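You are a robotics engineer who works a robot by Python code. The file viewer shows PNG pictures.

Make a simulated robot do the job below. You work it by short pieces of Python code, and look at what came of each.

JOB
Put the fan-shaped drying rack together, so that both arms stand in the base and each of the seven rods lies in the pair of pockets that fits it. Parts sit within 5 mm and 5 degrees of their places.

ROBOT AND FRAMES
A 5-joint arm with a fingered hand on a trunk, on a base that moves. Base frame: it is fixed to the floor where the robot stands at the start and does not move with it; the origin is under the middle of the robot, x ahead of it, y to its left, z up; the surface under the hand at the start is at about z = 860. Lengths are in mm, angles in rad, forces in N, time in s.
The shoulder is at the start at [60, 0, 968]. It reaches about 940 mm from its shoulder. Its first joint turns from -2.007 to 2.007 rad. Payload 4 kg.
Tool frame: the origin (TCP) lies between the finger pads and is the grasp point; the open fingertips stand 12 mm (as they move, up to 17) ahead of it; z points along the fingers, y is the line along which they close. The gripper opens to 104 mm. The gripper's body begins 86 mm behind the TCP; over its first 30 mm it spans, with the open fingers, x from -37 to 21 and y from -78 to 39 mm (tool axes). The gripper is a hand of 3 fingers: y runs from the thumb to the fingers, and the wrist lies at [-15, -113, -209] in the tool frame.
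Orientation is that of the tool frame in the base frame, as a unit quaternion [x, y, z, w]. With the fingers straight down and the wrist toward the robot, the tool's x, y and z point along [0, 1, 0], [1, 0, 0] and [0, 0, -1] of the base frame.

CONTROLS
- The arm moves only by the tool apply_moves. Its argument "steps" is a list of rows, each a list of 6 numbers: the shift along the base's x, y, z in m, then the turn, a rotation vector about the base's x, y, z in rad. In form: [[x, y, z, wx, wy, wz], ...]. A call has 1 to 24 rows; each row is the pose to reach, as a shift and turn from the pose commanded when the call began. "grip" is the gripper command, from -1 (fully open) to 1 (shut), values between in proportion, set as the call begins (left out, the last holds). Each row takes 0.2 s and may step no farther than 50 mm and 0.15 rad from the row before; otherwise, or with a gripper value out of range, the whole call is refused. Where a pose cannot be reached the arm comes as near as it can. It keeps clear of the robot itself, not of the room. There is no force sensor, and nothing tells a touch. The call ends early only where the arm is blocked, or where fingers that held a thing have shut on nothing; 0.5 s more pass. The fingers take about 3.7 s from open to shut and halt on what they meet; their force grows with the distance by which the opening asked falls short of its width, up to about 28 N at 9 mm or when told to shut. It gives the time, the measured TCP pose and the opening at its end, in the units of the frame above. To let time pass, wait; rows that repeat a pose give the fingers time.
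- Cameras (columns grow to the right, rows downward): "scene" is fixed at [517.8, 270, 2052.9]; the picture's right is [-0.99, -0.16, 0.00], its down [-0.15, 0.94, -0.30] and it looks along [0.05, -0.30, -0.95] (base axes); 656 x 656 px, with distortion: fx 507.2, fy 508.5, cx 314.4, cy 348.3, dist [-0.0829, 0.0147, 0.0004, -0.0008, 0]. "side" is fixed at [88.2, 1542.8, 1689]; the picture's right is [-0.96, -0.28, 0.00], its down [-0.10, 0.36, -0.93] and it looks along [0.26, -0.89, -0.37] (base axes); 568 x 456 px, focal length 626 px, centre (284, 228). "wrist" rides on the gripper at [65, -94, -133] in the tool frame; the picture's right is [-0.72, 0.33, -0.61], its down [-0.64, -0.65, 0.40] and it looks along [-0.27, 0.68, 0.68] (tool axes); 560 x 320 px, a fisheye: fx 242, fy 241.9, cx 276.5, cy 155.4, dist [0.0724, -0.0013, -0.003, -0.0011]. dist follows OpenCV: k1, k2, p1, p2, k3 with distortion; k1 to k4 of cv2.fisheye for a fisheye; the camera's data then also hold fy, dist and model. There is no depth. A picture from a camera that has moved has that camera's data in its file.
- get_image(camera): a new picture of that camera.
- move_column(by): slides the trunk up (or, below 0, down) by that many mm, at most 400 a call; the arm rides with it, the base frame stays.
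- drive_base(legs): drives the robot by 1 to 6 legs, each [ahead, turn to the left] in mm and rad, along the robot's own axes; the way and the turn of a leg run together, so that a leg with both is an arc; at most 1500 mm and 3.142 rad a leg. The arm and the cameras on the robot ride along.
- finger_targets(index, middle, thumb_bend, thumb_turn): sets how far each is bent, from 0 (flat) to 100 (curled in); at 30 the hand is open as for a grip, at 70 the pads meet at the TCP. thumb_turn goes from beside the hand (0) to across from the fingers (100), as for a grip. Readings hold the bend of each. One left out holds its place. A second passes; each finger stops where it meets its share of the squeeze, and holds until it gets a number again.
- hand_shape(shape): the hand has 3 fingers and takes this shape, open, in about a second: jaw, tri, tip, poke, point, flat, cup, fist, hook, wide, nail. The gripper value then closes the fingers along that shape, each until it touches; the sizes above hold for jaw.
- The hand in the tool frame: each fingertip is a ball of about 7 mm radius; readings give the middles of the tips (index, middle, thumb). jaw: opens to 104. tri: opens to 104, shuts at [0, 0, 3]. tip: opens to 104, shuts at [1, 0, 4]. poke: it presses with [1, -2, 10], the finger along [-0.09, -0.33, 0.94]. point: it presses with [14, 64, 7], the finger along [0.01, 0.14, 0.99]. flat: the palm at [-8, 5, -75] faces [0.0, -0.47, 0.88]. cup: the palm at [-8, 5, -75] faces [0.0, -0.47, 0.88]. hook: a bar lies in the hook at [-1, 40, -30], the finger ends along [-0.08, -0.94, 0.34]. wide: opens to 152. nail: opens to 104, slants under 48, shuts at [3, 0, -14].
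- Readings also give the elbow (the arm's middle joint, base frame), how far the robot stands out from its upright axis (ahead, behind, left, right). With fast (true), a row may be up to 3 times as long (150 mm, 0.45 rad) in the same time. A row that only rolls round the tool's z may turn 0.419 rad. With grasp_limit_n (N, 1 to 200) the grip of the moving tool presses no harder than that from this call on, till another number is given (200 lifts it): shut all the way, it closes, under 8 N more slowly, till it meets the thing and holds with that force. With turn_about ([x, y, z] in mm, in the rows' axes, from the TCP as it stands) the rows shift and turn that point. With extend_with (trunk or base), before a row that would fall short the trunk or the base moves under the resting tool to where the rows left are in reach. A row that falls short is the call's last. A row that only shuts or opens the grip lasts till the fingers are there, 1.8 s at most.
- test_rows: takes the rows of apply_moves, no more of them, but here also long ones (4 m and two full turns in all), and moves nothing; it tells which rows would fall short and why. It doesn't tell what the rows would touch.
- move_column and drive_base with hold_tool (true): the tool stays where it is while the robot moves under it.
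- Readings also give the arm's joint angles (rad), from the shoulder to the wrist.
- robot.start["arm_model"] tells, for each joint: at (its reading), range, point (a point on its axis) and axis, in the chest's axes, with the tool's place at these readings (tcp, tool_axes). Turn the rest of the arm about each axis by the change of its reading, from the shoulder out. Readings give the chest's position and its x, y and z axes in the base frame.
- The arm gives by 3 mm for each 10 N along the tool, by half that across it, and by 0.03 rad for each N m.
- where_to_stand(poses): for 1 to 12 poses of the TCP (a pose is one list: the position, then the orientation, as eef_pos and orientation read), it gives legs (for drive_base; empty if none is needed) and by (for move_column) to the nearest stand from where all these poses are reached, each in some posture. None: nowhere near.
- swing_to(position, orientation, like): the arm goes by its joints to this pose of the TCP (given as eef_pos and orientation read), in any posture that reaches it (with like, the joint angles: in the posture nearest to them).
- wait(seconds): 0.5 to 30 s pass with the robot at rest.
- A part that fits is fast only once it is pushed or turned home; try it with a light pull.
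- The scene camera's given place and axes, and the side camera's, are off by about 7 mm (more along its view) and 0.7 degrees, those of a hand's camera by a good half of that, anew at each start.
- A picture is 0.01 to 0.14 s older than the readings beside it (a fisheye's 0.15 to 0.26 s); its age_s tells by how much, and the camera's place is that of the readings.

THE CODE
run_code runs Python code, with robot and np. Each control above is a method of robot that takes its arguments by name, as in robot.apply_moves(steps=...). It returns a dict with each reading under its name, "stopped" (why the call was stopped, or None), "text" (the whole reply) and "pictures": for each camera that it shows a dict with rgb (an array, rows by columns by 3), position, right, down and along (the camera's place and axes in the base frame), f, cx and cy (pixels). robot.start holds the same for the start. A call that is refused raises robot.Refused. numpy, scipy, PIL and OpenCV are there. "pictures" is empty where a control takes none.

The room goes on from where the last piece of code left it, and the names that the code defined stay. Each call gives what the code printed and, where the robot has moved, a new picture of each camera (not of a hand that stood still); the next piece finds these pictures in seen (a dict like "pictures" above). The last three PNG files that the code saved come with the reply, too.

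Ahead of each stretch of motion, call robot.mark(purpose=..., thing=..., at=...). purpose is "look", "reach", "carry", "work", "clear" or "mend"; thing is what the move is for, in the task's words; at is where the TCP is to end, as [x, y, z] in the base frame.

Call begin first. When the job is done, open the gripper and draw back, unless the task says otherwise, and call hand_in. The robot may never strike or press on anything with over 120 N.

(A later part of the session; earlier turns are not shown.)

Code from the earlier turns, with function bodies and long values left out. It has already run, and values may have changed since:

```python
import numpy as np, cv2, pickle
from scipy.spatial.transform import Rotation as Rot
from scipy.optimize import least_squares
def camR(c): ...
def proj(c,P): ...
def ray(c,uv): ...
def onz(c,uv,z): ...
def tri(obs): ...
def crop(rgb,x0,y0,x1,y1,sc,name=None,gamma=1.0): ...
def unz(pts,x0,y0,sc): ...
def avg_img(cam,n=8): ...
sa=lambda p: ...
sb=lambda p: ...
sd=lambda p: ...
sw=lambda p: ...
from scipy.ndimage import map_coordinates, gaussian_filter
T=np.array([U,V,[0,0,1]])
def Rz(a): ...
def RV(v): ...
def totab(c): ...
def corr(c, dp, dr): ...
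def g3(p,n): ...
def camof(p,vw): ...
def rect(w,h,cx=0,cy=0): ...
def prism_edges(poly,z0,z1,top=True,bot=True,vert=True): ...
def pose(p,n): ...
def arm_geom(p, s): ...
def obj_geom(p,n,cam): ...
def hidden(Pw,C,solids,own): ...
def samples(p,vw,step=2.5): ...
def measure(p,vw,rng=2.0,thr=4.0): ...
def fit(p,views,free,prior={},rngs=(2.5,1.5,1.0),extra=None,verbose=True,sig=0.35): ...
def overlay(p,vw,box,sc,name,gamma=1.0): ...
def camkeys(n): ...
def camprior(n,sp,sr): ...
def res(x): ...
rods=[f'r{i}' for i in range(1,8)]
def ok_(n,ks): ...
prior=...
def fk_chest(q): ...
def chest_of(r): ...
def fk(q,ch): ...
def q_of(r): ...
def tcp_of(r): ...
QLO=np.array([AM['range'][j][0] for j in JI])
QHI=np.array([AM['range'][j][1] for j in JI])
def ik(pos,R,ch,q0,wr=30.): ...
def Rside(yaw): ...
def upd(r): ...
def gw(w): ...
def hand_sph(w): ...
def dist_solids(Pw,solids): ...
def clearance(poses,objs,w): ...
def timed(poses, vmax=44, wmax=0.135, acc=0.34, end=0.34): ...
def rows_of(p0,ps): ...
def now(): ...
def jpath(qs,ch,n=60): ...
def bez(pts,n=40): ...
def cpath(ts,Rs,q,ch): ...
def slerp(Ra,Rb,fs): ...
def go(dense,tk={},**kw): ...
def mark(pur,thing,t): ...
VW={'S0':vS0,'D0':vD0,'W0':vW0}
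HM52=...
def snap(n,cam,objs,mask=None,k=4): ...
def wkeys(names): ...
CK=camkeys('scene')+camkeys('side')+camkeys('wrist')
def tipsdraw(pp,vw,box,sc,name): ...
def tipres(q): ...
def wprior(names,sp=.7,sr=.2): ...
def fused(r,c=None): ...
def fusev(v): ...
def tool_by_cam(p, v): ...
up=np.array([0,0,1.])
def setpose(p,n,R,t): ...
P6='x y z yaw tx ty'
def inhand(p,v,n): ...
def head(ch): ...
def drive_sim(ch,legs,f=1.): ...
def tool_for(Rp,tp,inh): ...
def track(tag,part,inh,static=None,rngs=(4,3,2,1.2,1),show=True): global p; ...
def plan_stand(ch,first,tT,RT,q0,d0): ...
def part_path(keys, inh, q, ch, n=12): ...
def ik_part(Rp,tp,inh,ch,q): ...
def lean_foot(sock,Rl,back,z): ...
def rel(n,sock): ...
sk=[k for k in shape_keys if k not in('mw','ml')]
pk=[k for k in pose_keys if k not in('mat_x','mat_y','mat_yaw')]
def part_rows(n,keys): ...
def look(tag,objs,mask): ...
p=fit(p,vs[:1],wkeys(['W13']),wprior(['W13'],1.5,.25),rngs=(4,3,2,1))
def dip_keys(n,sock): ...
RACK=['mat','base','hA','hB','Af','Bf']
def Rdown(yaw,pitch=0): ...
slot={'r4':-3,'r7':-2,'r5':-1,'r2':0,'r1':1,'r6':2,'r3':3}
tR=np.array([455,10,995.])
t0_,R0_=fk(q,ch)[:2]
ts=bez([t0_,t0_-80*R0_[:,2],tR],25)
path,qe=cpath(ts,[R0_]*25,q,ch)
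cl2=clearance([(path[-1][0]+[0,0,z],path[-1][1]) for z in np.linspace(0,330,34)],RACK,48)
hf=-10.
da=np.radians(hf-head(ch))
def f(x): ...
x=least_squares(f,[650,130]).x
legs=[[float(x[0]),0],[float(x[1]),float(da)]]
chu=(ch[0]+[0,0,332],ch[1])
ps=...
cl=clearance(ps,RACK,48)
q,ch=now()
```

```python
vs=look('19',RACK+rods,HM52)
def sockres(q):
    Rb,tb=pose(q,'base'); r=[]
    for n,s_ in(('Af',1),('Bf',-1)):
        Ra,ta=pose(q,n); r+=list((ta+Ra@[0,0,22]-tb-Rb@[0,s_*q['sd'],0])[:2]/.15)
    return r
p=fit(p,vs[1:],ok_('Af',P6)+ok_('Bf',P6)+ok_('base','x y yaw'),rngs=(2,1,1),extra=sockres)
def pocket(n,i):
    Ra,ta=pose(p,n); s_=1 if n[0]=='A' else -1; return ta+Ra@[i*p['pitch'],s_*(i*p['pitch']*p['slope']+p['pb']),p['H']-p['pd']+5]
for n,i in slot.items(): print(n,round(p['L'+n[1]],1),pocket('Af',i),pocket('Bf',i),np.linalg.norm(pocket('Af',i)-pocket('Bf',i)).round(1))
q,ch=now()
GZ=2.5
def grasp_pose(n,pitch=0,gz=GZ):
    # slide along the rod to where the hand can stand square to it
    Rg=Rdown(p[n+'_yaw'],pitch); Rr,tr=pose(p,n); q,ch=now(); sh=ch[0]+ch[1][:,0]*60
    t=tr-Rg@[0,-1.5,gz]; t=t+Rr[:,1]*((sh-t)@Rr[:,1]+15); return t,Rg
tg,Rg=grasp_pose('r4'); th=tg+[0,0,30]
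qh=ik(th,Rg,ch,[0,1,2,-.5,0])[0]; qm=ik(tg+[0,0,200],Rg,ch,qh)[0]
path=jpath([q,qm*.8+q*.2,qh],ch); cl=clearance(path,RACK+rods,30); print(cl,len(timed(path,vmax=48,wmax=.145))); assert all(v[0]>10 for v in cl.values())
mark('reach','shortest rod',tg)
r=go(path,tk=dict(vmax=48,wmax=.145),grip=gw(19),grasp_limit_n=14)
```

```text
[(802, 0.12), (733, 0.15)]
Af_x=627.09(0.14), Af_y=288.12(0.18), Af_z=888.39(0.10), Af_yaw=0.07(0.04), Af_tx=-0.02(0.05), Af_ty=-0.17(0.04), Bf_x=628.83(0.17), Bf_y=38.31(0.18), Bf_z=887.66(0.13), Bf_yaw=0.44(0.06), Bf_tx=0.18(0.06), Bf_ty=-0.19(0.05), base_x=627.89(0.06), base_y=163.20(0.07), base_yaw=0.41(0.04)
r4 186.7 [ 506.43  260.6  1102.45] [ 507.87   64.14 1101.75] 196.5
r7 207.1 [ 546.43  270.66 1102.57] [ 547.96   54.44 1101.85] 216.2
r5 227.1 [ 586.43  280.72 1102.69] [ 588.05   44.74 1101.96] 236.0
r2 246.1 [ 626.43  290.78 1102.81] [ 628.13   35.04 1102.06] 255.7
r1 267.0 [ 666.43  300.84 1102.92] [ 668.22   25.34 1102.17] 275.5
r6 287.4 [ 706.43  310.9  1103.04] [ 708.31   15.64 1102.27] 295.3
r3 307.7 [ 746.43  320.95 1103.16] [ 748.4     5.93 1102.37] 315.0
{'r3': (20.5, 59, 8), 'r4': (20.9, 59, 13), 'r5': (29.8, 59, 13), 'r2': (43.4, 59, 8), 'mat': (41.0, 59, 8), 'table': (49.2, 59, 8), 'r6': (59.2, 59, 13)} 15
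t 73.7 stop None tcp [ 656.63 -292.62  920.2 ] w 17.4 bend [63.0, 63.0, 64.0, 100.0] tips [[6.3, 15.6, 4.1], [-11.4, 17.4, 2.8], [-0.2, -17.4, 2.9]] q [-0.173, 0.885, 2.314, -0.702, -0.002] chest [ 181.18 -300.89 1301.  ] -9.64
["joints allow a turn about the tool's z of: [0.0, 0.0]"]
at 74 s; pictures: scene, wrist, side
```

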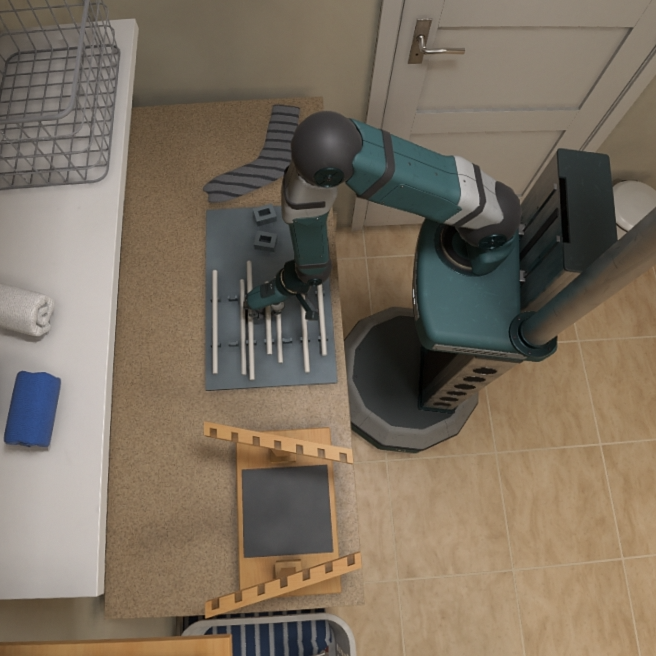

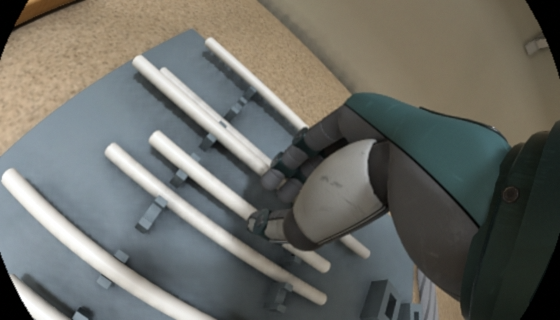

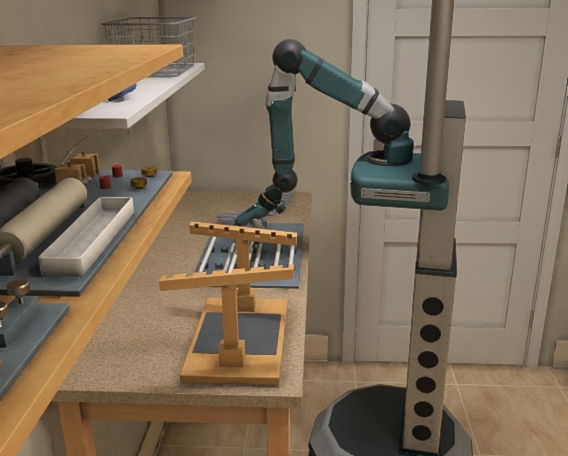

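```python
HM18=[[(243,222),(252,205),(275,202),(258,186),(262,165),(290,130),(342,100),(355,88),(430,100),(520,140),(560,115),(560,320),(455,320),(405,250),(388,220),(345,239),(305,256),(275,248),(248,238)]]
vs=look('20',RACK+rods,HM18)
p=fit(p,vs[:1],wkeys(['W20']),wprior(['W20'],1.5,.25),rngs=(4,3,2,1))
WN=['W0','W1','W3','W5','W8','W9','W13','W16','W20']
p=fit(p,[VW[n] for n in['S1','D1','S5','D5','S8','D8','S16','D16','S19','D19']+WN],CK+wkeys(WN)+sk+pk+sum([ok_(n,P6) for n in('A5','A8','A9','B16','Af','Bf')],[])+['A_z','B_z'],{**prior,**wprior(WN,1.2,.2)},rngs=(1.5,1),extra=lambda q:list(tipres(q))+sockres(q))
for n in WN:
    t,R=tool_by_cam(p,VW[n]); print(n,t-VW[n]['tcp'][0],np.degrees(Rot.from_matrix(R@VW[n]['tcp'][1].T).as_rotvec()))
t,R=tool_by_cam(p,vs[0]); print('rod in tool',R.T@(g3(p,'r4_')-t))
tipsdraw(p,vs[0],(0,10,420,320),3,'a.png')
crop(vs[0]['c']['rgb'],110,120,260,250,7,'b.png',gamma=.8);crop(vs[0]['c']['rgb'],235,150,385,320,6,'c.png',gamma=.7);
```

```text
[(272, 0.32)]
W20_px=-0.13(0.29), W20_py=1.59(0.16), W20_pz=0.11(0.07), W20_rx=0.18(0.04), W20_ry=-0.03(0.06), W20_rz=0.12(0.02)
[(1132, 0.1), (724, 0.15), (1032, 0.1), (750, 0.17), (1060, 0.11), (643, 0.16), (950, 0.12), (645, 0.15), (804, 0.12), (732, 0.15), (839, 0.1), (400, 0.07), (299, 0.08), (306, 0.11), (507, 0.09), (549, 0.11), (314, 0.09), (439, 0.12), (274, 0.26)]
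scene_px=-3.49(0.95), scene_py=-2.37(0.81), scene_pz=-11.82(0.91), scene_rx=-0.66(0.03), scene_ry=0.05(0.04), scene_rz=-0.54(0.05), side_px=0.72(1.80), side_py=-1.72(0.87), side_pz=3.33(1.42), side_rx=0.06(0.02), side_ry=-0.21(0.05), side_rz=0.57(0.04), wrist_px=1.24(0.51), wrist_py=2.74(0.46), wrist_pz=3.83(0.84), wrist_rx=0.12(0.07), wrist_ry=-0.44(0.07), wrist_rz=0.33(0.07), W0_px=0.94(0.62), W0_py=0.39(0.62), W0_pz=0.24(0.53), W0_rx=-0.02(0.09), W0_ry=-0.14(0.08), W0_rz=0.07(0.07), W1_px=-0.57(0.57), W1_py=-0.42(0.60), W1_pz=0.53(0.57), W1_rx=-0.13(0.09), W1_ry=0.31(0.09), W1_rz=-0.45(0.08), W3_px=1.24(0.48), W3_py=-0.65(0.50), W3_pz=-1.11(0.47), W3_rx=-0.04(0.09), W3_ry=-0.08(0.08), W3_rz=0.13(0.07), W5_px=1.26(0.50), W5_py=0.65(0.50), W5_pz=0.38(0.47), W5_rx=0.15(0.10), W5_ry=-0.14(0.09), W5_rz=-0.18(0.07), W8_px=-1.83(0.55), W8_py=-1.03(0.54), W8_pz=-0.08(0.59), W8_rx=-0.10(0.07), W8_ry=0.00(0.07), W8_rz=0.12(0.07), W9_px=-2.24(0.58), W9_py=-0.44(0.55), W9_pz=-0.44(0.60), W9_rx=0.00(0.07), W9_ry=-0.03(0.08), W9_rz=0.07(0.08), W13_px=0.88(0.56), W13_py=1.40(0.51), W13_pz=0.53(0.54), W13_rx=-0.04(0.09), W13_ry=-0.17(0.08), W13_rz=0.08(0.08), W16_px=-0.51(0.51), W16_py=-0.82(0.49), W16_pz=-0.28(0.49), W16_rx=0.04(0.08), W16_ry=-0.02(0.07), W16_rz=0.21(0.08), W20_px=-0.03(0.67), W20_py=1.40(0.71), W20_pz=0.45(0.49), W20_rx=0.17(0.10), W20_ry=-0.03(0.10), W20_rz=0.11(0.08), bw=216.15(0.17), bl=356.19(0.26), dw=196.12(0.15), dl=190.36(0.15), su=53.62(0.09), sv=41.84(0.08), sd=124.97(0.08), sh=44.99(0.10), hu=30.50(0.17), hv=18.37(0.14), H=222.48(0.26), hb=23.66(0.04), slope=0.25(0.00), Lb=137.95(0.12), vo=13.09(0.08), vi=-12.97(0.07), pw=12.95(0.07), pb=2.88(0.10), bs=0.25(0.02), pd=12.79(0.06), pitch=40.01(0.03), pu=29.90(0.07), pv=18.03(0.06), ou=53.76(0.14), ov=41.81(0.13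), oh=24.26(0.11), rr=5.35(0.02), L1=267.08(0.34), L2=246.09(0.36), L3=307.96(0.34), L4=187.06(0.29), L5=226.54(0.32), L6=287.35(0.32), L7=207.33(0.39), mat_z=869.54(0.65), base_x=627.63(0.68), base_y=163.67(0.72), base_z=886.00(0.63), base_yaw=0.46(0.06), A_x=657.07(0.47), A_y=-509.70(0.76), A_yaw=-13.60(0.10), A_tx=0.04(0.07), A_ty=-0.16(0.06), B_x=657.58(0.49), B_y=-589.48(0.76), B_yaw=14.59(0.10), B_tx=0.02(0.07), B_ty=-0.14(0.05), hA_x=656.55(0.46), hA_y=-509.27(0.73), hA_yaw=-13.82(0.19), hB_x=656.96(0.49), hB_y=-589.31(0.76), hB_yaw=14.41(0.21), r1_x=786.72(0.48), r1_y=-293.78(0.76), r1_z=890.28(0.65), r1_yaw=0.45(0.06), r2_x=719.20(0.47), r2_y=-280.30(0.74), r2_z=876.60(0.65), r2_yaw=0.44(0.07), r3_x=699.04(0.46), r3_y=-294.63(0.72), r3_z=889.20(0.64), r3_yaw=0.49(0.06), r4_x=654.65(0.45), r4_y=-294.51(0.71), r4_z=890.33(0.64), r4_yaw=0.38(0.07), r5_x=630.10(0.45), r5_y=-295.39(0.70), r5_z=876.66(0.65), r5_yaw=0.39(0.06), r6_x=566.79(0.44), r6_y=-295.72(0.68), r6_z=889.50(0.63), r6_yaw=0.47(0.06), r7_x=522.66(0.44), r7_y=-296.14(0.69), r7_z=889.43(0.66), r7_yaw=0.45(0.07), A5_x=701.25(0.46), A5_y=-393.60(0.76), A5_z=971.13(0.64), A5_yaw=-1.26(0.11), A5_tx=-5.58(0.06), A5_ty=-0.13(0.06), A8_x=628.22(0.78), A8_y=286.88(0.76), A8_z=940.24(0.65), A8_yaw=0.18(0.10), A8_tx=-7.01(0.05), A8_ty=-5.41(0.05), A9_x=626.77(0.85), A9_y=288.56(0.81), A9_z=924.74(0.72), A9_yaw=0.04(0.15), A9_tx=-0.14(0.08), A9_ty=0.04(0.10), B16_x=629.55(0.61), B16_y=34.55(0.72), B16_z=938.70(0.64), B16_yaw=0.55(0.10), B16_tx=-7.54(0.05), B16_ty=-5.39(0.06), Af_x=626.73(0.79), Af_y=288.59(0.76), Af_z=887.57(0.67), Af_yaw=0.06(0.09), Af_tx=0.09(0.06), Af_ty=-0.12(0.05), Bf_x=628.69(0.62), Bf_y=38.77(0.73), Bf_z=886.96(0.66), Bf_yaw=0.53(0.11), Bf_tx=0.19(0.07), Bf_ty=-0.16(0.06), A_z=870.39(0.67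), B_z=870.41(0.67)
W0 [-0.49 -0.49 -0.03] [ 0.15 -0.04 -0.  ]
W1 [-0.2  -0.5  -0.55] [0.07 0.56 0.01]
W3 [-1.49  0.47 -0.01] [ 0.04 -0.15  0.04]
W5 [-0.19 -0.47 -0.93] [-0.28 -0.01  0.03]
W8 [0.58 0.37 1.91] [ 0.13 -0.04  0.05]
W9 [0.97 0.69 2.12] [ 0.03 -0.07 -0.01]
W13 [ 0.6   0.69 -1.35] [ 0.04 -0.14  0.12]
W16 [-0.26 -0.09  1.17] [ 0.11 -0.18 -0.04]
W20 [-0.27 -0.59 -0.84] [ 0.15 -0.13  0.04]
rod in tool [-0.49 -1.46 29.63]
at 74 s; pictures: a.png, b.png, c.png
```

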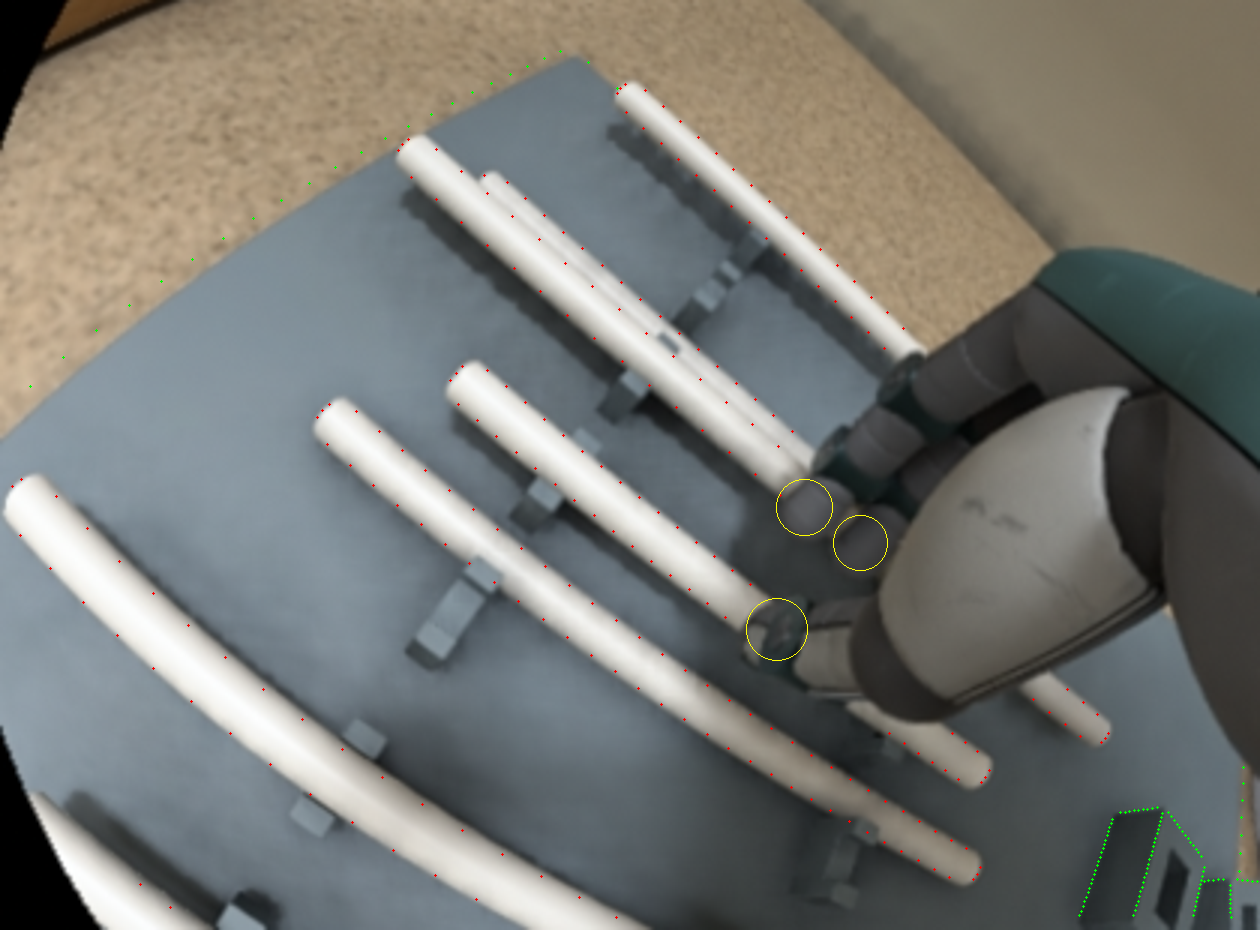

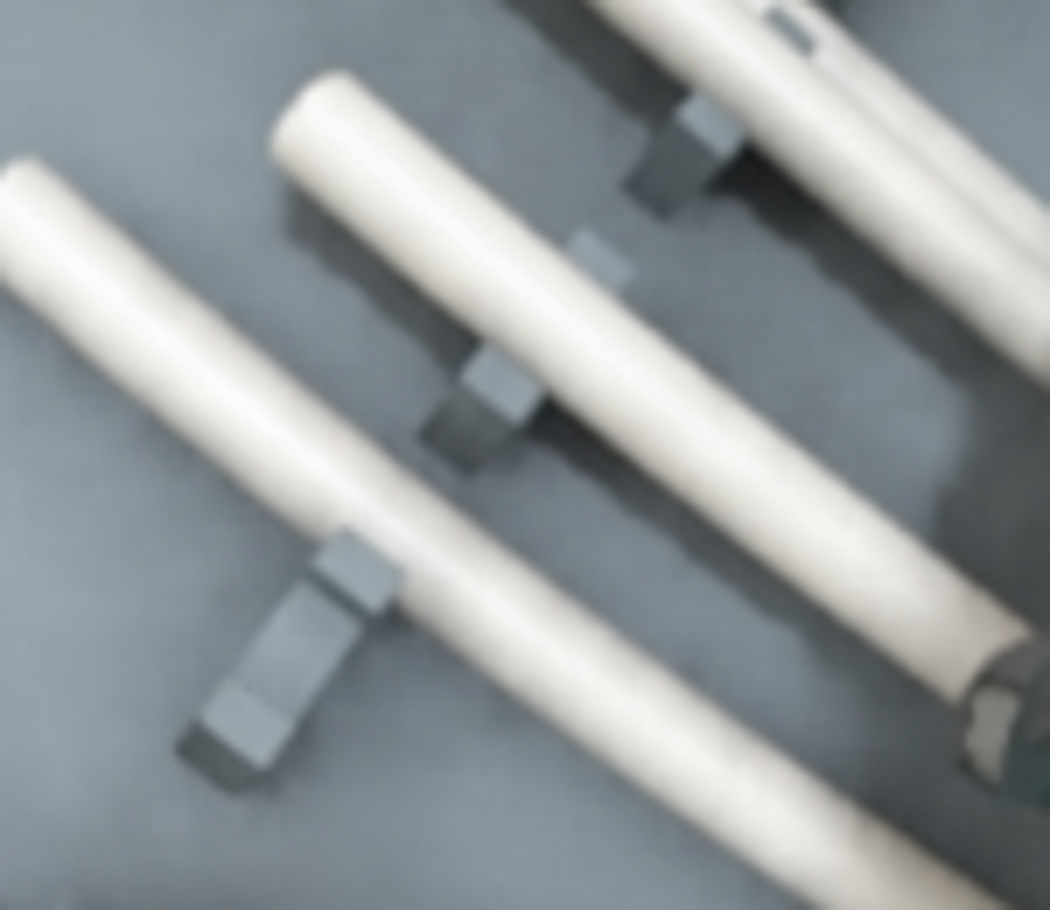

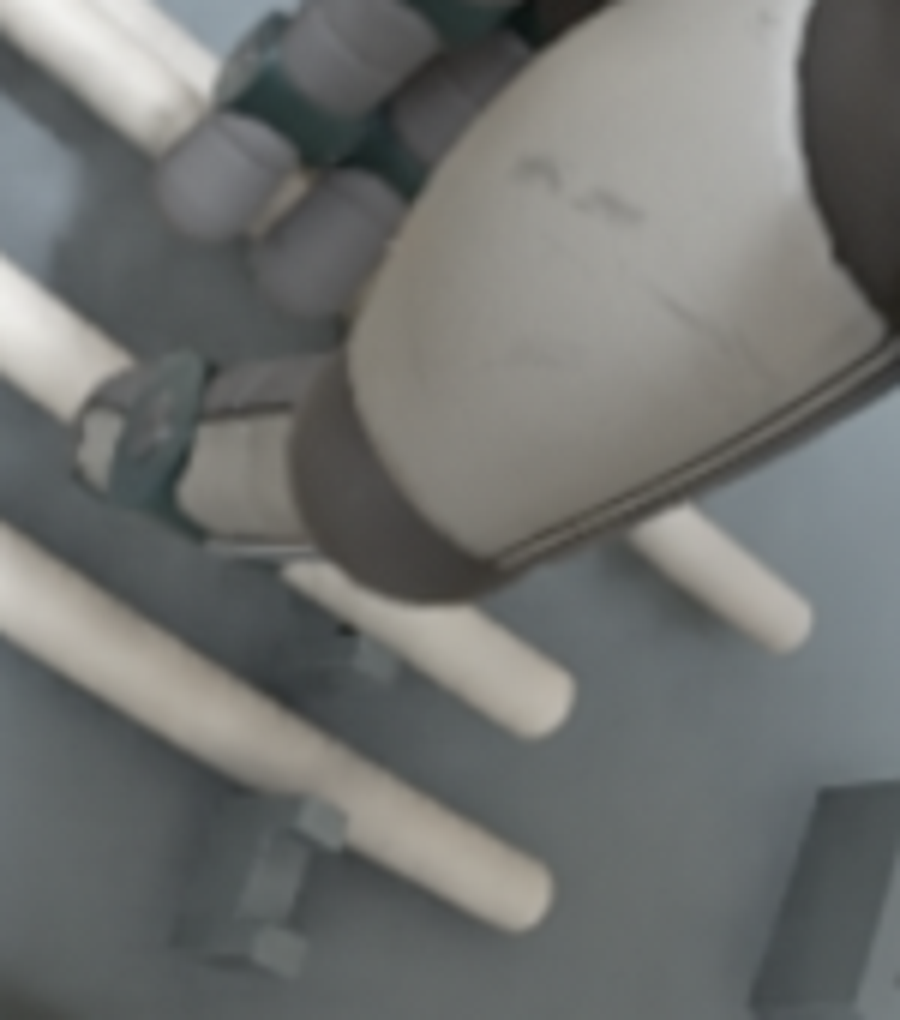

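```python
def profile(v,n,s_):
    cm=camof(p,v); R,t=pose(p,n); c=t+R[:,1]*s_; e=cm['position']-c; w=np.cross(R[:,1],e); w/=np.linalg.norm(w)
    xs=np.arange(-9,9.01,.5); out=0
    for d in(-3,-1.5,0,1.5,3):
        uv=proj(cm,c+R[:,1]*d+xs[:,None]*w); out=out+map_coordinates(np.asarray(v['c']['rgb'],float)[...,0],[uv[:,1],uv[:,0]],order=3)/5
    return xs,out
for n,s_ in(('r6',0),('r6',30),('r6',100),('r5',20),('r5',90),('r4',30),('r4',80),('r4',-85),('r1',100)):
    xs,o=profile(vs[0],n,s_); g=np.gradient(o); print(n,s_,xs[g.argmax()],xs[g.argmin()],o.round().astype(int))
```

```text
r6 0 0.0 6.5 [  0   0   0   0   0   0   0   0   0   0   0   0   0   0   0   0  47  47  95 141 139 182 223 218 212 206 198 189 176 161 139 104  73  65  68  71  74]
r6 30 -5.5 6.5 [117 116 115 114 113 113 121 152 186 203 214 222 226 229 231 231 232 232 232 229 224 218 212 206 200 193 184 175 163 148 129  97  64  54  58  62  66]
r6 100 -5.5 6.5 [136 136 136 135 134 134 138 167 204 224 235 242 245 247 248 250 251 252 252 252 250 246 243 239 235 229 222 213 201 183 160 122  83  75  85  97 105]
r5 20 -5.5 5.5 [ 98  97  96  94  94 100 118 145 168 185 197 207 215 222 228 232 236 239 241 241 239 235 230 224 218 211 203 192 175 152 125 103  93  92  93  94  96]
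r5 90 -5.5 6.0 [104 102 101  99  98 103 121 149 173 191 203 212 221 229 234 239 243 246 248 249 248 245 240 235 229 224 217 208 193 171 143 117 105 104 105 106 107]
r4 30 -6.0 5.5 [ 58  57  55  55  65  92 126 155 174 188 199 208 216 222 227 231 234 237 240 242 241 239 236 232 229 226 221 211 190 157 122  98  91  91  93  93  93]
r4 80 -6.0 5.5 [ 63  62  61  60  68  94 130 160 180 194 205 214 222 228 233 237 241 243 246 248 248 245 242 239 237 233 229 219 199 166 131 109 102 102 103 103 104]
r4 -85 -6.5 6.0 [ 58  58  57  59  67  83 102 117 128 135 140 143 147 149 151 152 154 154 154 154 153 153 152 151 149 148 145 139 128 111  91  74  65  63  64  64  64]
r1 100 -4.5 5.5 [ 65  68  72  77  83  91 102 114 128 142 156 168 178 187 195 202 209 216 223 229 233 235 234 232 230 228 223 215 201 184 169 160 157 158 160 162 164]
at 74 s; pictures: none, as the robot has not moved
```

```python
lib5=r'''
from scipy.ndimage import gaussian_filter1d
if '_measure0' not in globals(): _measure0=measure
def measure(p,vw,rng=2.0,thr=4.0):
    out=_measure0(p,vw,rng,thr); cam=camof(p,vw); sm=None
    for n in [k for k in vw['objs'] if k[0]=='r' and k not in vw.get('skip',())]:
        if sm is None: sm=samples(p,vw)
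        if n not in sm: continue
        d=sm[n]; E=obj_geom(p,n,cam)[0]; t0=d['t'][d['idx']==0]; t1=d['t'][d['idx']==1]
        o=out.get(n); L=[(i,t,nr,m,w) for i,t,nr,m,w in zip(o['idx'],o['t'],o['nr'],o['m'],o['w']) if i>=2] if o else []
        for t in t0:
            if len(t1)==0 or abs(t1-t).min()>.017: continue
            a=proj(cam,E[0,0]+(E[0,1]-E[0,0])*t)[0]; b=proj(cam,E[1,0]+(E[1,1]-E[1,0])*t)[0]
            tg=proj(cam,E[0,0]+(E[0,1]-E[0,0])*(t+1e-3))[0]-a; tg/=np.linalg.norm(tg); nr=np.array([-tg[1],tg[0]]); h=abs((b-a)@nr)/2; c=(a+b)/2
            dx=.1; xs=np.arange(-h-rng-3,h+rng+3,dx); pr=0
            for k in(-1,0,1):
                q=c+k*tg+xs[:,None]*nr; pr=pr+np.stack([map_coordinates(s,[q[:,1],q[:,0]],prefilter=False,mode='nearest') for s in vw['sp']],-1)/3
            m=int((h+2.5)/dx); xb=np.arange(-m,m+1)*dx; ins=np.clip((h-abs(xb))/dx+.5,0,1); sn=np.clip(xb/h,-1,1)
            B=np.stack([(1-ins)*(xb<0),(1-ins)*(xb>0),ins,ins*np.sqrt(1-sn**2),ins*sn],1); B=gaussian_filter1d(B,(0.9 if vw['k']=='wrist' else .8)/dx,axis=0,mode='nearest')
            Hh=np.linalg.solve(B.T@B+np.diag([0,0,0,.02,.02 if vw['k']=='wrist' else .3]),B.T)
            cs=np.arange(m,len(xs)-m); Y=np.stack([pr[k-m:k+m+1] for k in cs]); co=Hh@Y; err=((Y-B@co)*Y).sum((1,2))
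            con=np.linalg.norm(co[:,2]+.8*co[:,3]-.5*(co[:,0]+co[:,1]),axis=1); sc=(err+20)/(con**2+1); sc[abs(xs[cs])>rng+.2]=1e9
            j=int(sc.argmin())
            if j<1 or j>len(cs)-2 or sc[j-1]>1e8 or sc[j+1]>1e8: continue
            off=xs[cs[j]]+dx*.5*(sc[j-1]-sc[j+1])/(sc[j-1]-2*sc[j]+sc[j+1]); rms=np.sqrt(max(err[j],0)/Y[0].size)
            w=float(np.clip(con[j]/(rms+1.5)/40,.1,1))*.8
            L+=[(0,t,nr,a+nr*off,w),(1,t,nr,b+nr*off,w)]
        if L: out[n]=dict(zip(('idx','t','nr','m','w'),map(np.array,zip(*L))))
        else: out.pop(n,None)
    return out
'''
open('lib5.py','w').write(lib5); exec(lib5)
p['rr']=6.
fit(p,[VW[n] for n in('W12','W13','W14','W15','W17')],['pw','pd','pb','vi','vo','hb','Lb']+wkeys(['W12','W13'])+ok_('B14',P6)+ok_('B15',P6)+ok_('B17',P6),wprior(['W12','W13'],2,.3),rngs=(2,1.5,1))
rk=sum([ok_(r,'x y z yaw') for r in rods],[])+[f'L{i}' for i in range(1,8)]
p1=fit(p,[VW[n] for n in('S1','D1','S16','W0','W20')],rk+wkeys(['W20']),wprior(['W20'],1.2,.2),rngs=(1.5,1))
t,R=tool_by_cam(p1,vs[0]); print('rod in tool',R.T@(g3(p1,'r4_')-t),t-vs[0]['tcp'][0])
```

```text
[(287, 0.1), (232, 0.06), (171, 0.08), (320, 0.11), (430, 0.11)]
pw=12.66(0.60), pd=12.95(0.07), pb=-29.17(0.23), vi=-12.94(0.13), vo=12.94(0.22), hb=23.61(0.09), Lb=137.91(0.27), W12_px=-1.48(0.14), W12_py=3.44(0.25), W12_pz=-2.56(0.18), W12_rx=0.18(0.05), W12_ry=-0.18(0.03), W12_rz=0.10(0.05), W13_px=0.89(0.14), W13_py=1.41(0.29), W13_pz=0.55(0.14), W13_rx=-0.03(0.08), W13_ry=-0.17(0.03), W13_rz=0.10(0.04), B14_x=645.68(0.18), B14_y=-788.48(0.17), B14_z=969.95(0.16), B14_yaw=-0.58(0.08), B14_tx=2.30(0.05), B14_ty=0.21(0.05), B15_x=629.86(0.17), B15_y=29.64(0.11), B15_z=972.54(0.17), B15_yaw=-0.28(0.15), B15_tx=2.10(0.07), B15_ty=-0.08(0.10), B17_x=628.43(0.36),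 B17_y=38.73(0.26), B17_z=923.44(0.20), B17_yaw=0.41(0.09), B17_tx=-0.46(0.06), B17_ty=0.98(0.07)
[(1134, 0.06), (712, 0.15), (950, 0.07), (810, 0.07), (266, 0.08)]
r1_x=786.55(0.13), r1_y=-293.83(0.21), r1_z=889.90(0.25), r1_yaw=0.55(0.06), r2_x=720.32(0.16), r2_y=-280.74(0.29), r2_z=876.05(0.55), r2_yaw=0.50(0.12), r3_x=698.60(0.11), r3_y=-294.46(0.19), r3_z=889.45(0.22), r3_yaw=0.43(0.05), r4_x=654.85(0.10), r4_y=-294.84(0.18), r4_z=889.57(0.25), r4_yaw=0.46(0.06), r5_x=630.33(0.10), r5_y=-295.50(0.18), r5_z=875.99(0.30), r5_yaw=0.36(0.05), r6_x=566.89(0.08), r6_y=-295.75(0.19), r6_z=889.42(0.35), r6_yaw=0.44(0.05), r7_x=522.60(0.08), r7_y=-296.31(0.30), r7_z=889.35(0.58), r7_yaw=0.53(0.08), L1=267.11(0.40), L2=246.07(0.48), L3=307.15(0.36), L4=187.71(0.32), L5=226.69(0.37), L6=286.82(0.40), L7=206.67(0.49), W20_px=0.50(0.42), W20_py=1.70(0.31), W20_pz=0.07(0.17), W20_rx=0.23(0.07), W20_ry=-0.12(0.09), W20_rz=0.13(0.04)
rod in tool [-0.69 -1.03 30.73] [-0.5  -0.76 -0.49]
at 74 s; pictures: none, as the robot has not moved
```

```python
p=p1
def shift_rows(ds): return [[*map(float,T.T@np.array(d,float)/1000),0,0,0] for d in ds]
r=upd(robot.apply_moves(steps=shift_rows([[0,0,-9],[0,0,-20],[0,0,-28]])))
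r=upd(robot.apply_moves(steps=[[0]*6],grip=1))
left=list(rods); left.remove('r4'); placed=[]
HM0=[[(247,218),(255,201),(272,198),(252,190),(258,165),(290,130),(342,100),(355,88),(430,100),(520,140),(560,115),(560,320),(455,320),(405,250),(388,220),(345,238),(305,253),(275,245),(250,233)]]
R5='x y z yaw tx'
def trackrod(tag,n,ih=None,rngs=(4,2.5,1.5,1),show=True,free=[]):
    global p
    m=n+'v'+tag; vs=look(tag,RACK+left+placed+[m],HM0); t,R=vs[0]['tcp']
    setpose(p,m,*(pose(p,n) if ih is None else rodpose(t+R@ih[1],R@ih[0])))
    p=fit(p,vs,ok_(m,R5)+wkeys(['W'+tag])+free,wprior(['W'+tag],1.5,.25),rngs=rngs,extra=sockres if free else None)
    t,R=tool_by_cam(p,vs[0]); Rr,tr=pose(p,m); d=R.T@Rr[:,1]; d*=np.sign(d[0]); c=R.T@(tr-t)
    print('rod in tool',c,'yaw,pitch',np.degrees(d[1:]),'tool off',t-vs[0]['tcp'][0],np.degrees(Rot.from_matrix(R@vs[0]['tcp'][1].T).as_rotvec()))
    if show: tipsdraw(p,vs[0],(0,0,460,320),3,'a.png')
    return d,c
def rodpose(c,d):
    d=d*np.sign(d[1]); x=np.cross(d,[0,0,1]); x/=np.linalg.norm(x); return np.array([x,d,np.cross(x,d)]).T,c
ih=trackrod('21','r4')
```

```text
t 74.8 stop None tcp [ 657.06 -294.35  892.4 ] w 17.4 bend [63.0, 63.0, 64.0, 100.0] tips [[6.3, 15.6, 4.1], [-11.4, 17.4, 2.8], [-0.2, -17.4, 2.9]] q [-0.173, 0.976, 2.267, -0.745, -0.003] chest [ 181.16 -300.99 1301.  ] -9.64
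["joints allow a turn about the tool's z of: [0.0, 0.0]"]
t 76.0 stop None tcp [ 657.38 -294.32  892.1 ] w 3.7 bend [67.0, 67.0, 68.0, 100.0] tips [[5.6, 8.7, 4.6], [-11.9, 9.9, 4.2], [-0.3, -11.8, 3.3]] q [-0.173, 0.977, 2.265, -0.745, -0.003] chest [ 181.16 -300.99 1301.  ] -9.65
["joints allow a turn about the tool's z of: [0.0, 0.0]"]
[(251, 0.07), (898, 0.08), (610, 0.16)]
r4v21_x=655.50(0.16), r4v21_y=-295.10(0.18), r4v21_z=889.75(0.24), r4v21_yaw=0.52(0.14), r4v21_tx=0.11(0.20), W21_px=1.03(0.27), W21_py=0.66(0.19), W21_pz=0.46(0.08), W21_rx=0.19(0.05), W21_ry=-0.17(0.07), W21_rz=0.15(0.03)
rod in tool [-0.39 -2.08  2.9 ] yaw,pitch [-0.09  0.08] tool off [ 0.46 -0.52 -0.15] [ 0.28 -0.06  0.08]
at 76 s; pictures: scene, wrist, side, a.png
```

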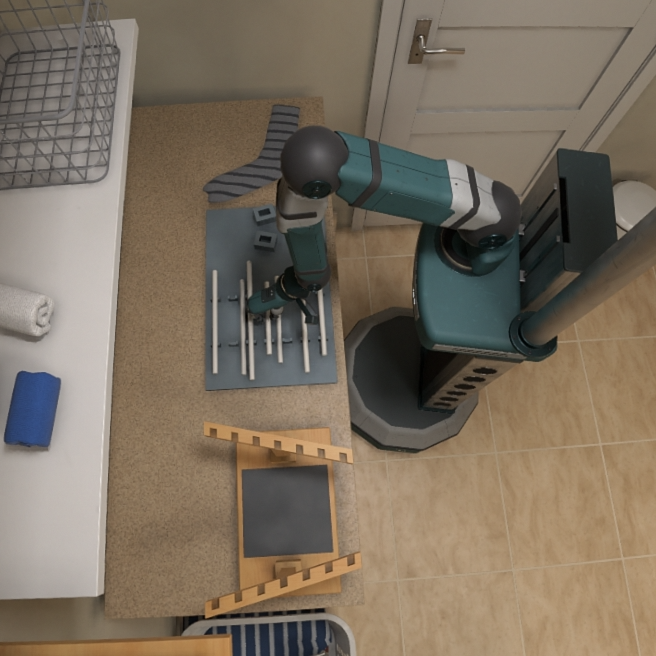

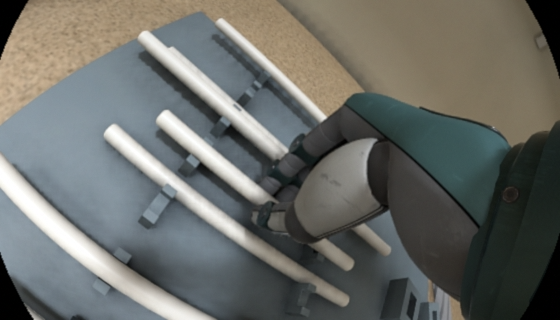

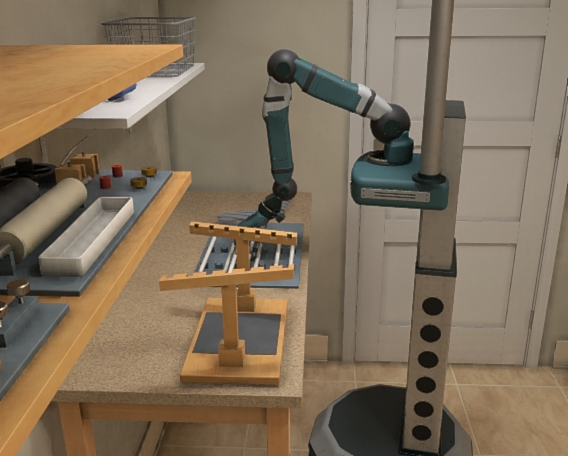

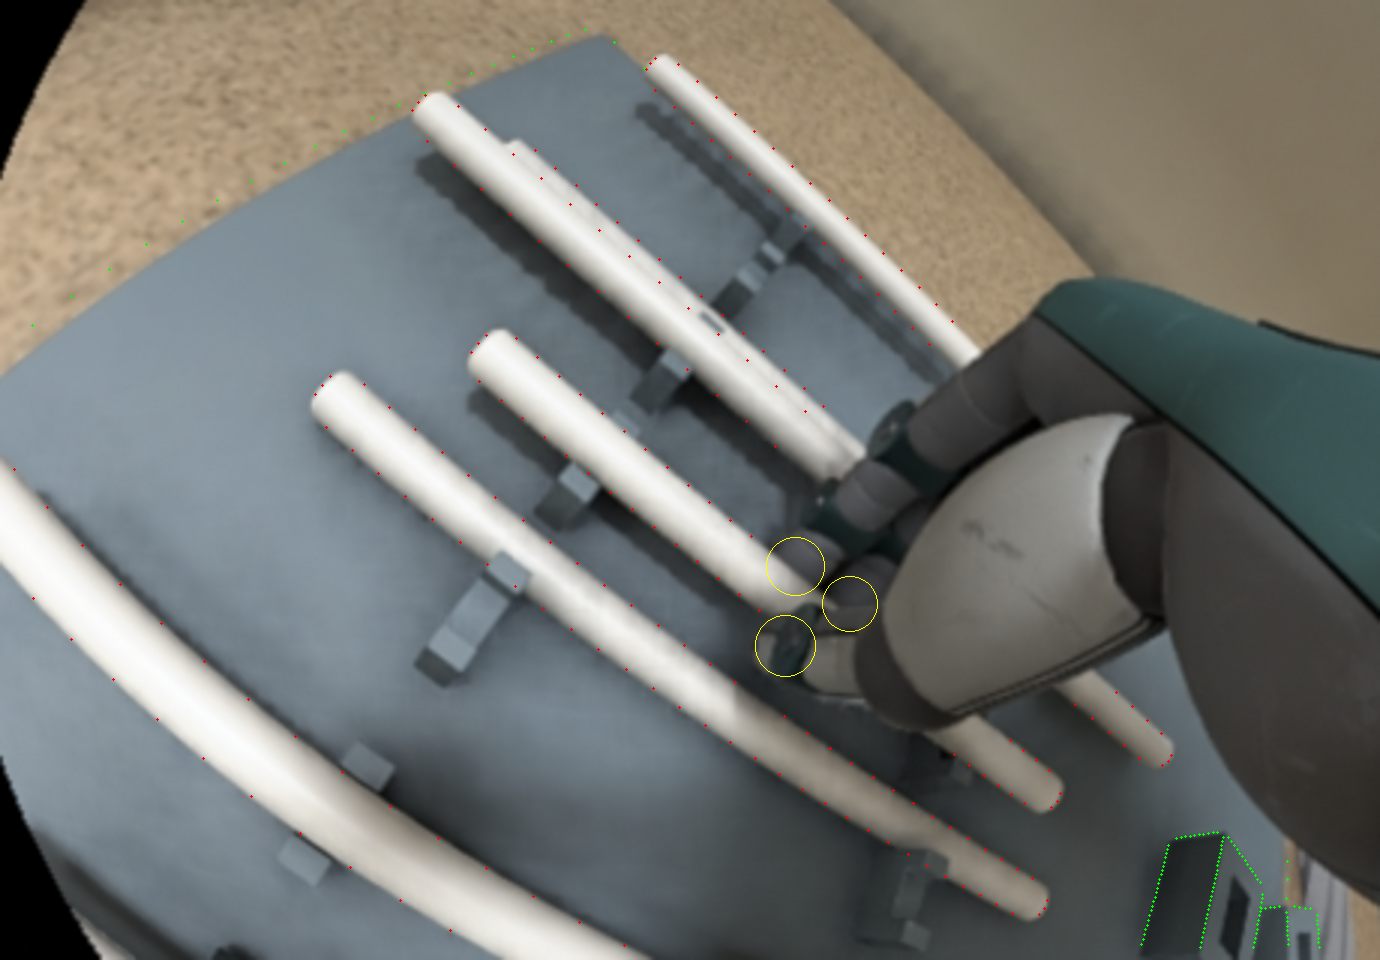

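```python
lib6=r'''
def pocket(n,i):
    Ra,ta=pose(p,n); s_=1 if n[0]=='A' else -1; return ta+Ra@[i*p['pitch'],s_*(i*p['pitch']*p['slope']+p['pb']),p['H']-p['pd']+6]
def target(i):
    a,b=pocket('Af',i),pocket('Bf',i); return (a+b)/2,(a-b)/np.linalg.norm(a-b)
def ik_rod(c,d,ih,ch,q0):
    def fn(q):
        t,R,_=fk(q,ch); return np.r_[t+R@ih[1]-c,100*np.cross(R@ih[0],d),1e-3*(q-q0)]
    o=least_squares(fn,np.array(q0,float),bounds=(QLO,QHI)); assert abs(o.fun[:6]).max()<.2,o.fun; return o.x
def ik_ps(t,ps,j7,ch,q0):
    def fn(q): return np.r_[fk(q,ch)[0]-t,20*(q[1:4].sum()-ps),20*(q[4]-j7)]
    o=least_squares(fn,np.clip(q0,QLO+.021,QHI-.021),bounds=(QLO+.02,QHI-.02)); assert abs(o.fun[:3]).max()<1.5,(t,o.fun); return o.x
def sm(x): x=np.clip(x,0,1); return x*x*(3-2*x)
def via_path(ts,qa,qb,ch,fp,fr):
    s=np.r_[0,np.cumsum(np.linalg.norm(np.diff(ts,axis=0),axis=1))]; s/=s[-1]; q=qa; out=[]; Q=[]
    for t,f in zip(ts,s):
        q=ik_ps(t,qa[1:4].sum()+(qb[1:4].sum()-qa[1:4].sum())*fp(f),qa[4]+(qb[4]-qa[4])*fr(f),ch,q); out.append(fk(q,ch)[:2]); Q.append(q)
    out[0]=fk(qa,ch)[:2]; out[-1]=fk(qb,ch)[:2]
    return out,np.array(Q)
def ramp(a,b): return lambda f:.5*sm((f-a)/(b-a))+.5*np.clip((f-a)/(b-a),0,1)
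def rod_clear(path,ih,L,objs):
    sol=[s for n in objs for s in obj_geom(p,n,dict(position=np.array([0,0,3000.])))[1]]; best={}
    for k,(t,R) in enumerate(path):
        D=dist_solids(t+R@ih[1]+np.linspace(-L/2,L/2,21)[:,None]*(R@ih[0]),sol)-6
        for s_,d in zip(sol,D):
            if d.min()<best.get(s_[0],(50,))[0]: best[s_[0]]=(round(float(d.min()),1),k)
    return best
NAME={'r4':'shortest rod (188 mm)','r7':'rod of 208 mm','r5':'rod of 228 mm','r2':'rod of 248 mm','r1':'rod of 268 mm','r6':'rod of 288 mm','r3':'longest rod (308 mm)'}
def carry_plan(n,ih,flip=False,hov=24):
    q,ch=now(); t0=fk(q,ch)[0]; c,d=target(slot[n])
    qh=ik_rod(c+hov*up,d,ih,ch,[-1.05,.9,1.2,1.05,-2.3 if flip else .85]); th=fk(qh,ch)[0]
    a=t0+14*up; b=np.array([t0[0]+max(0,600-t0[0])*.4,t0[1],1090]); e=np.array([max(th[0],560),th[1]-300,1215])
    ts=np.r_[bez([t0,a],4)[:-1],bez([a,b,e,th+[0,-40,50],th],50)]
    path,Q=via_path(ts,q,qh,ch,ramp(.04,.7),ramp(.08,.97) if flip else ramp(.2,.97))
    print('rows',len(timed(path,vmax=48,wmax=.145,acc=.2,end=.25)),'qh',qh,'rod',rod_clear(path,ih,p['L'+n[1]],['Af','Bf']+left+placed),'hand',clearance(path,RACK+placed,5),'q4max',Q[:,2].max().round(2))
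    return path,th-hov*up
def ends_err(m,i):
    R,t=pose(p,m); L=p['L'+m[1]]; Rb=pose(p,'base')[0]
    print('end A',Rb.T@(t+R[:,1]*L/2-pocket('Af',i)),'end B',Rb.T@(t-R[:,1]*L/2-pocket('Bf',i)))
'''
open('lib6.py','w').write(lib6); exec(lib6)
path,te=carry_plan('r4',ih)
print(robot.test_rows(steps=rows_of(path[0],timed(path,vmax=48,wmax=.145,acc=.2,end=.25)))['text'])
print(np.array([x[0] for x in timed(path,vmax=48,wmax=.145,acc=.2,end=.25)]))
```

```text
rows 17 qh [-1.15  0.68  1.52  0.94  0.98] rod {'r3': (31.6, 1), 'r5': (14.4, 0), 'Bf': (11.8, 52), 'Af': (11.7, 52)} hand {'mat': (10.5, 0, 8), 'table': (19.1, 0, 8), 'Bf': (33.4, 43, 9)} q4max 2.39
every row is in reach
fingertips at the last pose, as now bent (base frame): [[464.0, 278.0, 1120.0], [470.0, 261.0, 1120.0], [451.0, 269.0, 1134.0]]
[[ 657.38 -294.32  901.63]
 [ 657.14 -293.94  920.69]
 [ 655.37 -290.93  949.06]
 [ 650.41 -282.03  985.75]
 [ 640.7  -263.33 1028.39]
 [ 628.01 -236.83 1065.81]
 [ 613.58 -204.15 1097.25]
 [ 598.37 -166.65 1122.35]
 [ 583.12 -125.82 1141.52]
 [ 568.32  -82.65 1155.16]
 [ 554.32  -37.89 1163.48]
 [ 541.35    7.82 1166.85]
 [ 529.67   53.97 1165.14]
 [ 519.62   99.91 1157.7 ]
 [ 513.62  133.46 1147.06]
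 [ 510.92  154.23 1135.8 ]
 [ 510.42  162.96 1127.75]]
at 76 s; pictures: scene, wrist, side
```

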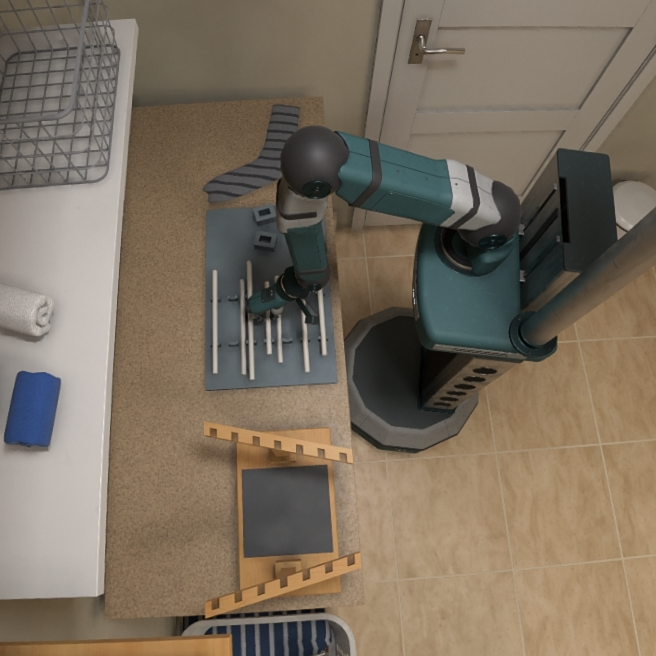

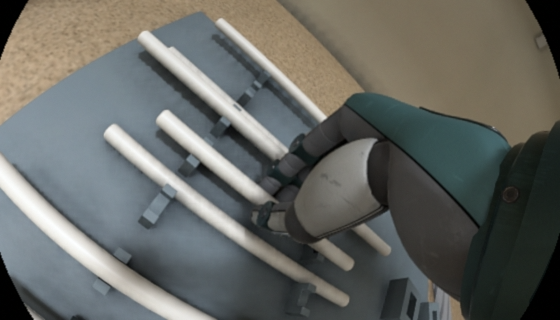

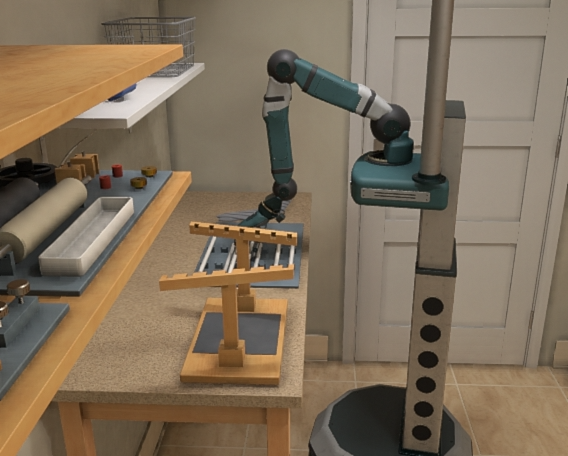

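```python
TK=dict(vmax=48,wmax=.145,acc=.2,end=.25)
mark('carry',NAME['r4'],te)
r=go(path,tk=TK)
ih=trackrod('22','r4',ih,rngs=(8,5,2.5,1.5,1)); ends_err('r4v22',-3)
overlay(p,VW['S22'],(270,420,400,600),6,'b.png'); tipsdraw(p,VW['D22'],(215,180,315,290),10,'c.png')
```

```text
t 79.9 stop None tcp [ 509.78  163.32 1128.3 ] w 3.7 bend [67.0, 67.0, 68.0, 100.0] tips [[5.6, 8.7, 4.6], [-11.9, 9.9, 4.2], [-0.3, -11.8, 3.3]] q [-1.152, 0.67, 1.531, 0.934, 0.981] chest [ 181.08 -300.87 1301.  ] -9.64
["joints allow a turn about the tool's z of: [0.0, 0.0]"]
[(496, 0.09), (878, 0.06), (621, 0.16)]
r4v22_x=505.76(0.10), r4v22_y=162.14(0.15), r4v22_z=1131.35(0.27), r4v22_yaw=1.79(0.08), r4v22_tx=3.24(0.19), W22_px=-0.65(0.11), W22_py=-0.95(0.11), W22_pz=-0.75(0.10), W22_rx=-0.03(0.02), W22_ry=-0.04(0.02), W22_rz=-0.07(0.02)
rod in tool [-1.81 -4.39  0.46] yaw,pitch [-3.01 -1.36] tool off [0.08 1.27 0.48] [-0.    0.07  0.05]
end A [-3.46 -5.07 33.7 ] end B [ 0.95  4.27 23.67]
at 80 s; pictures: scene, wrist, side, a.png, b.png, c.png
```

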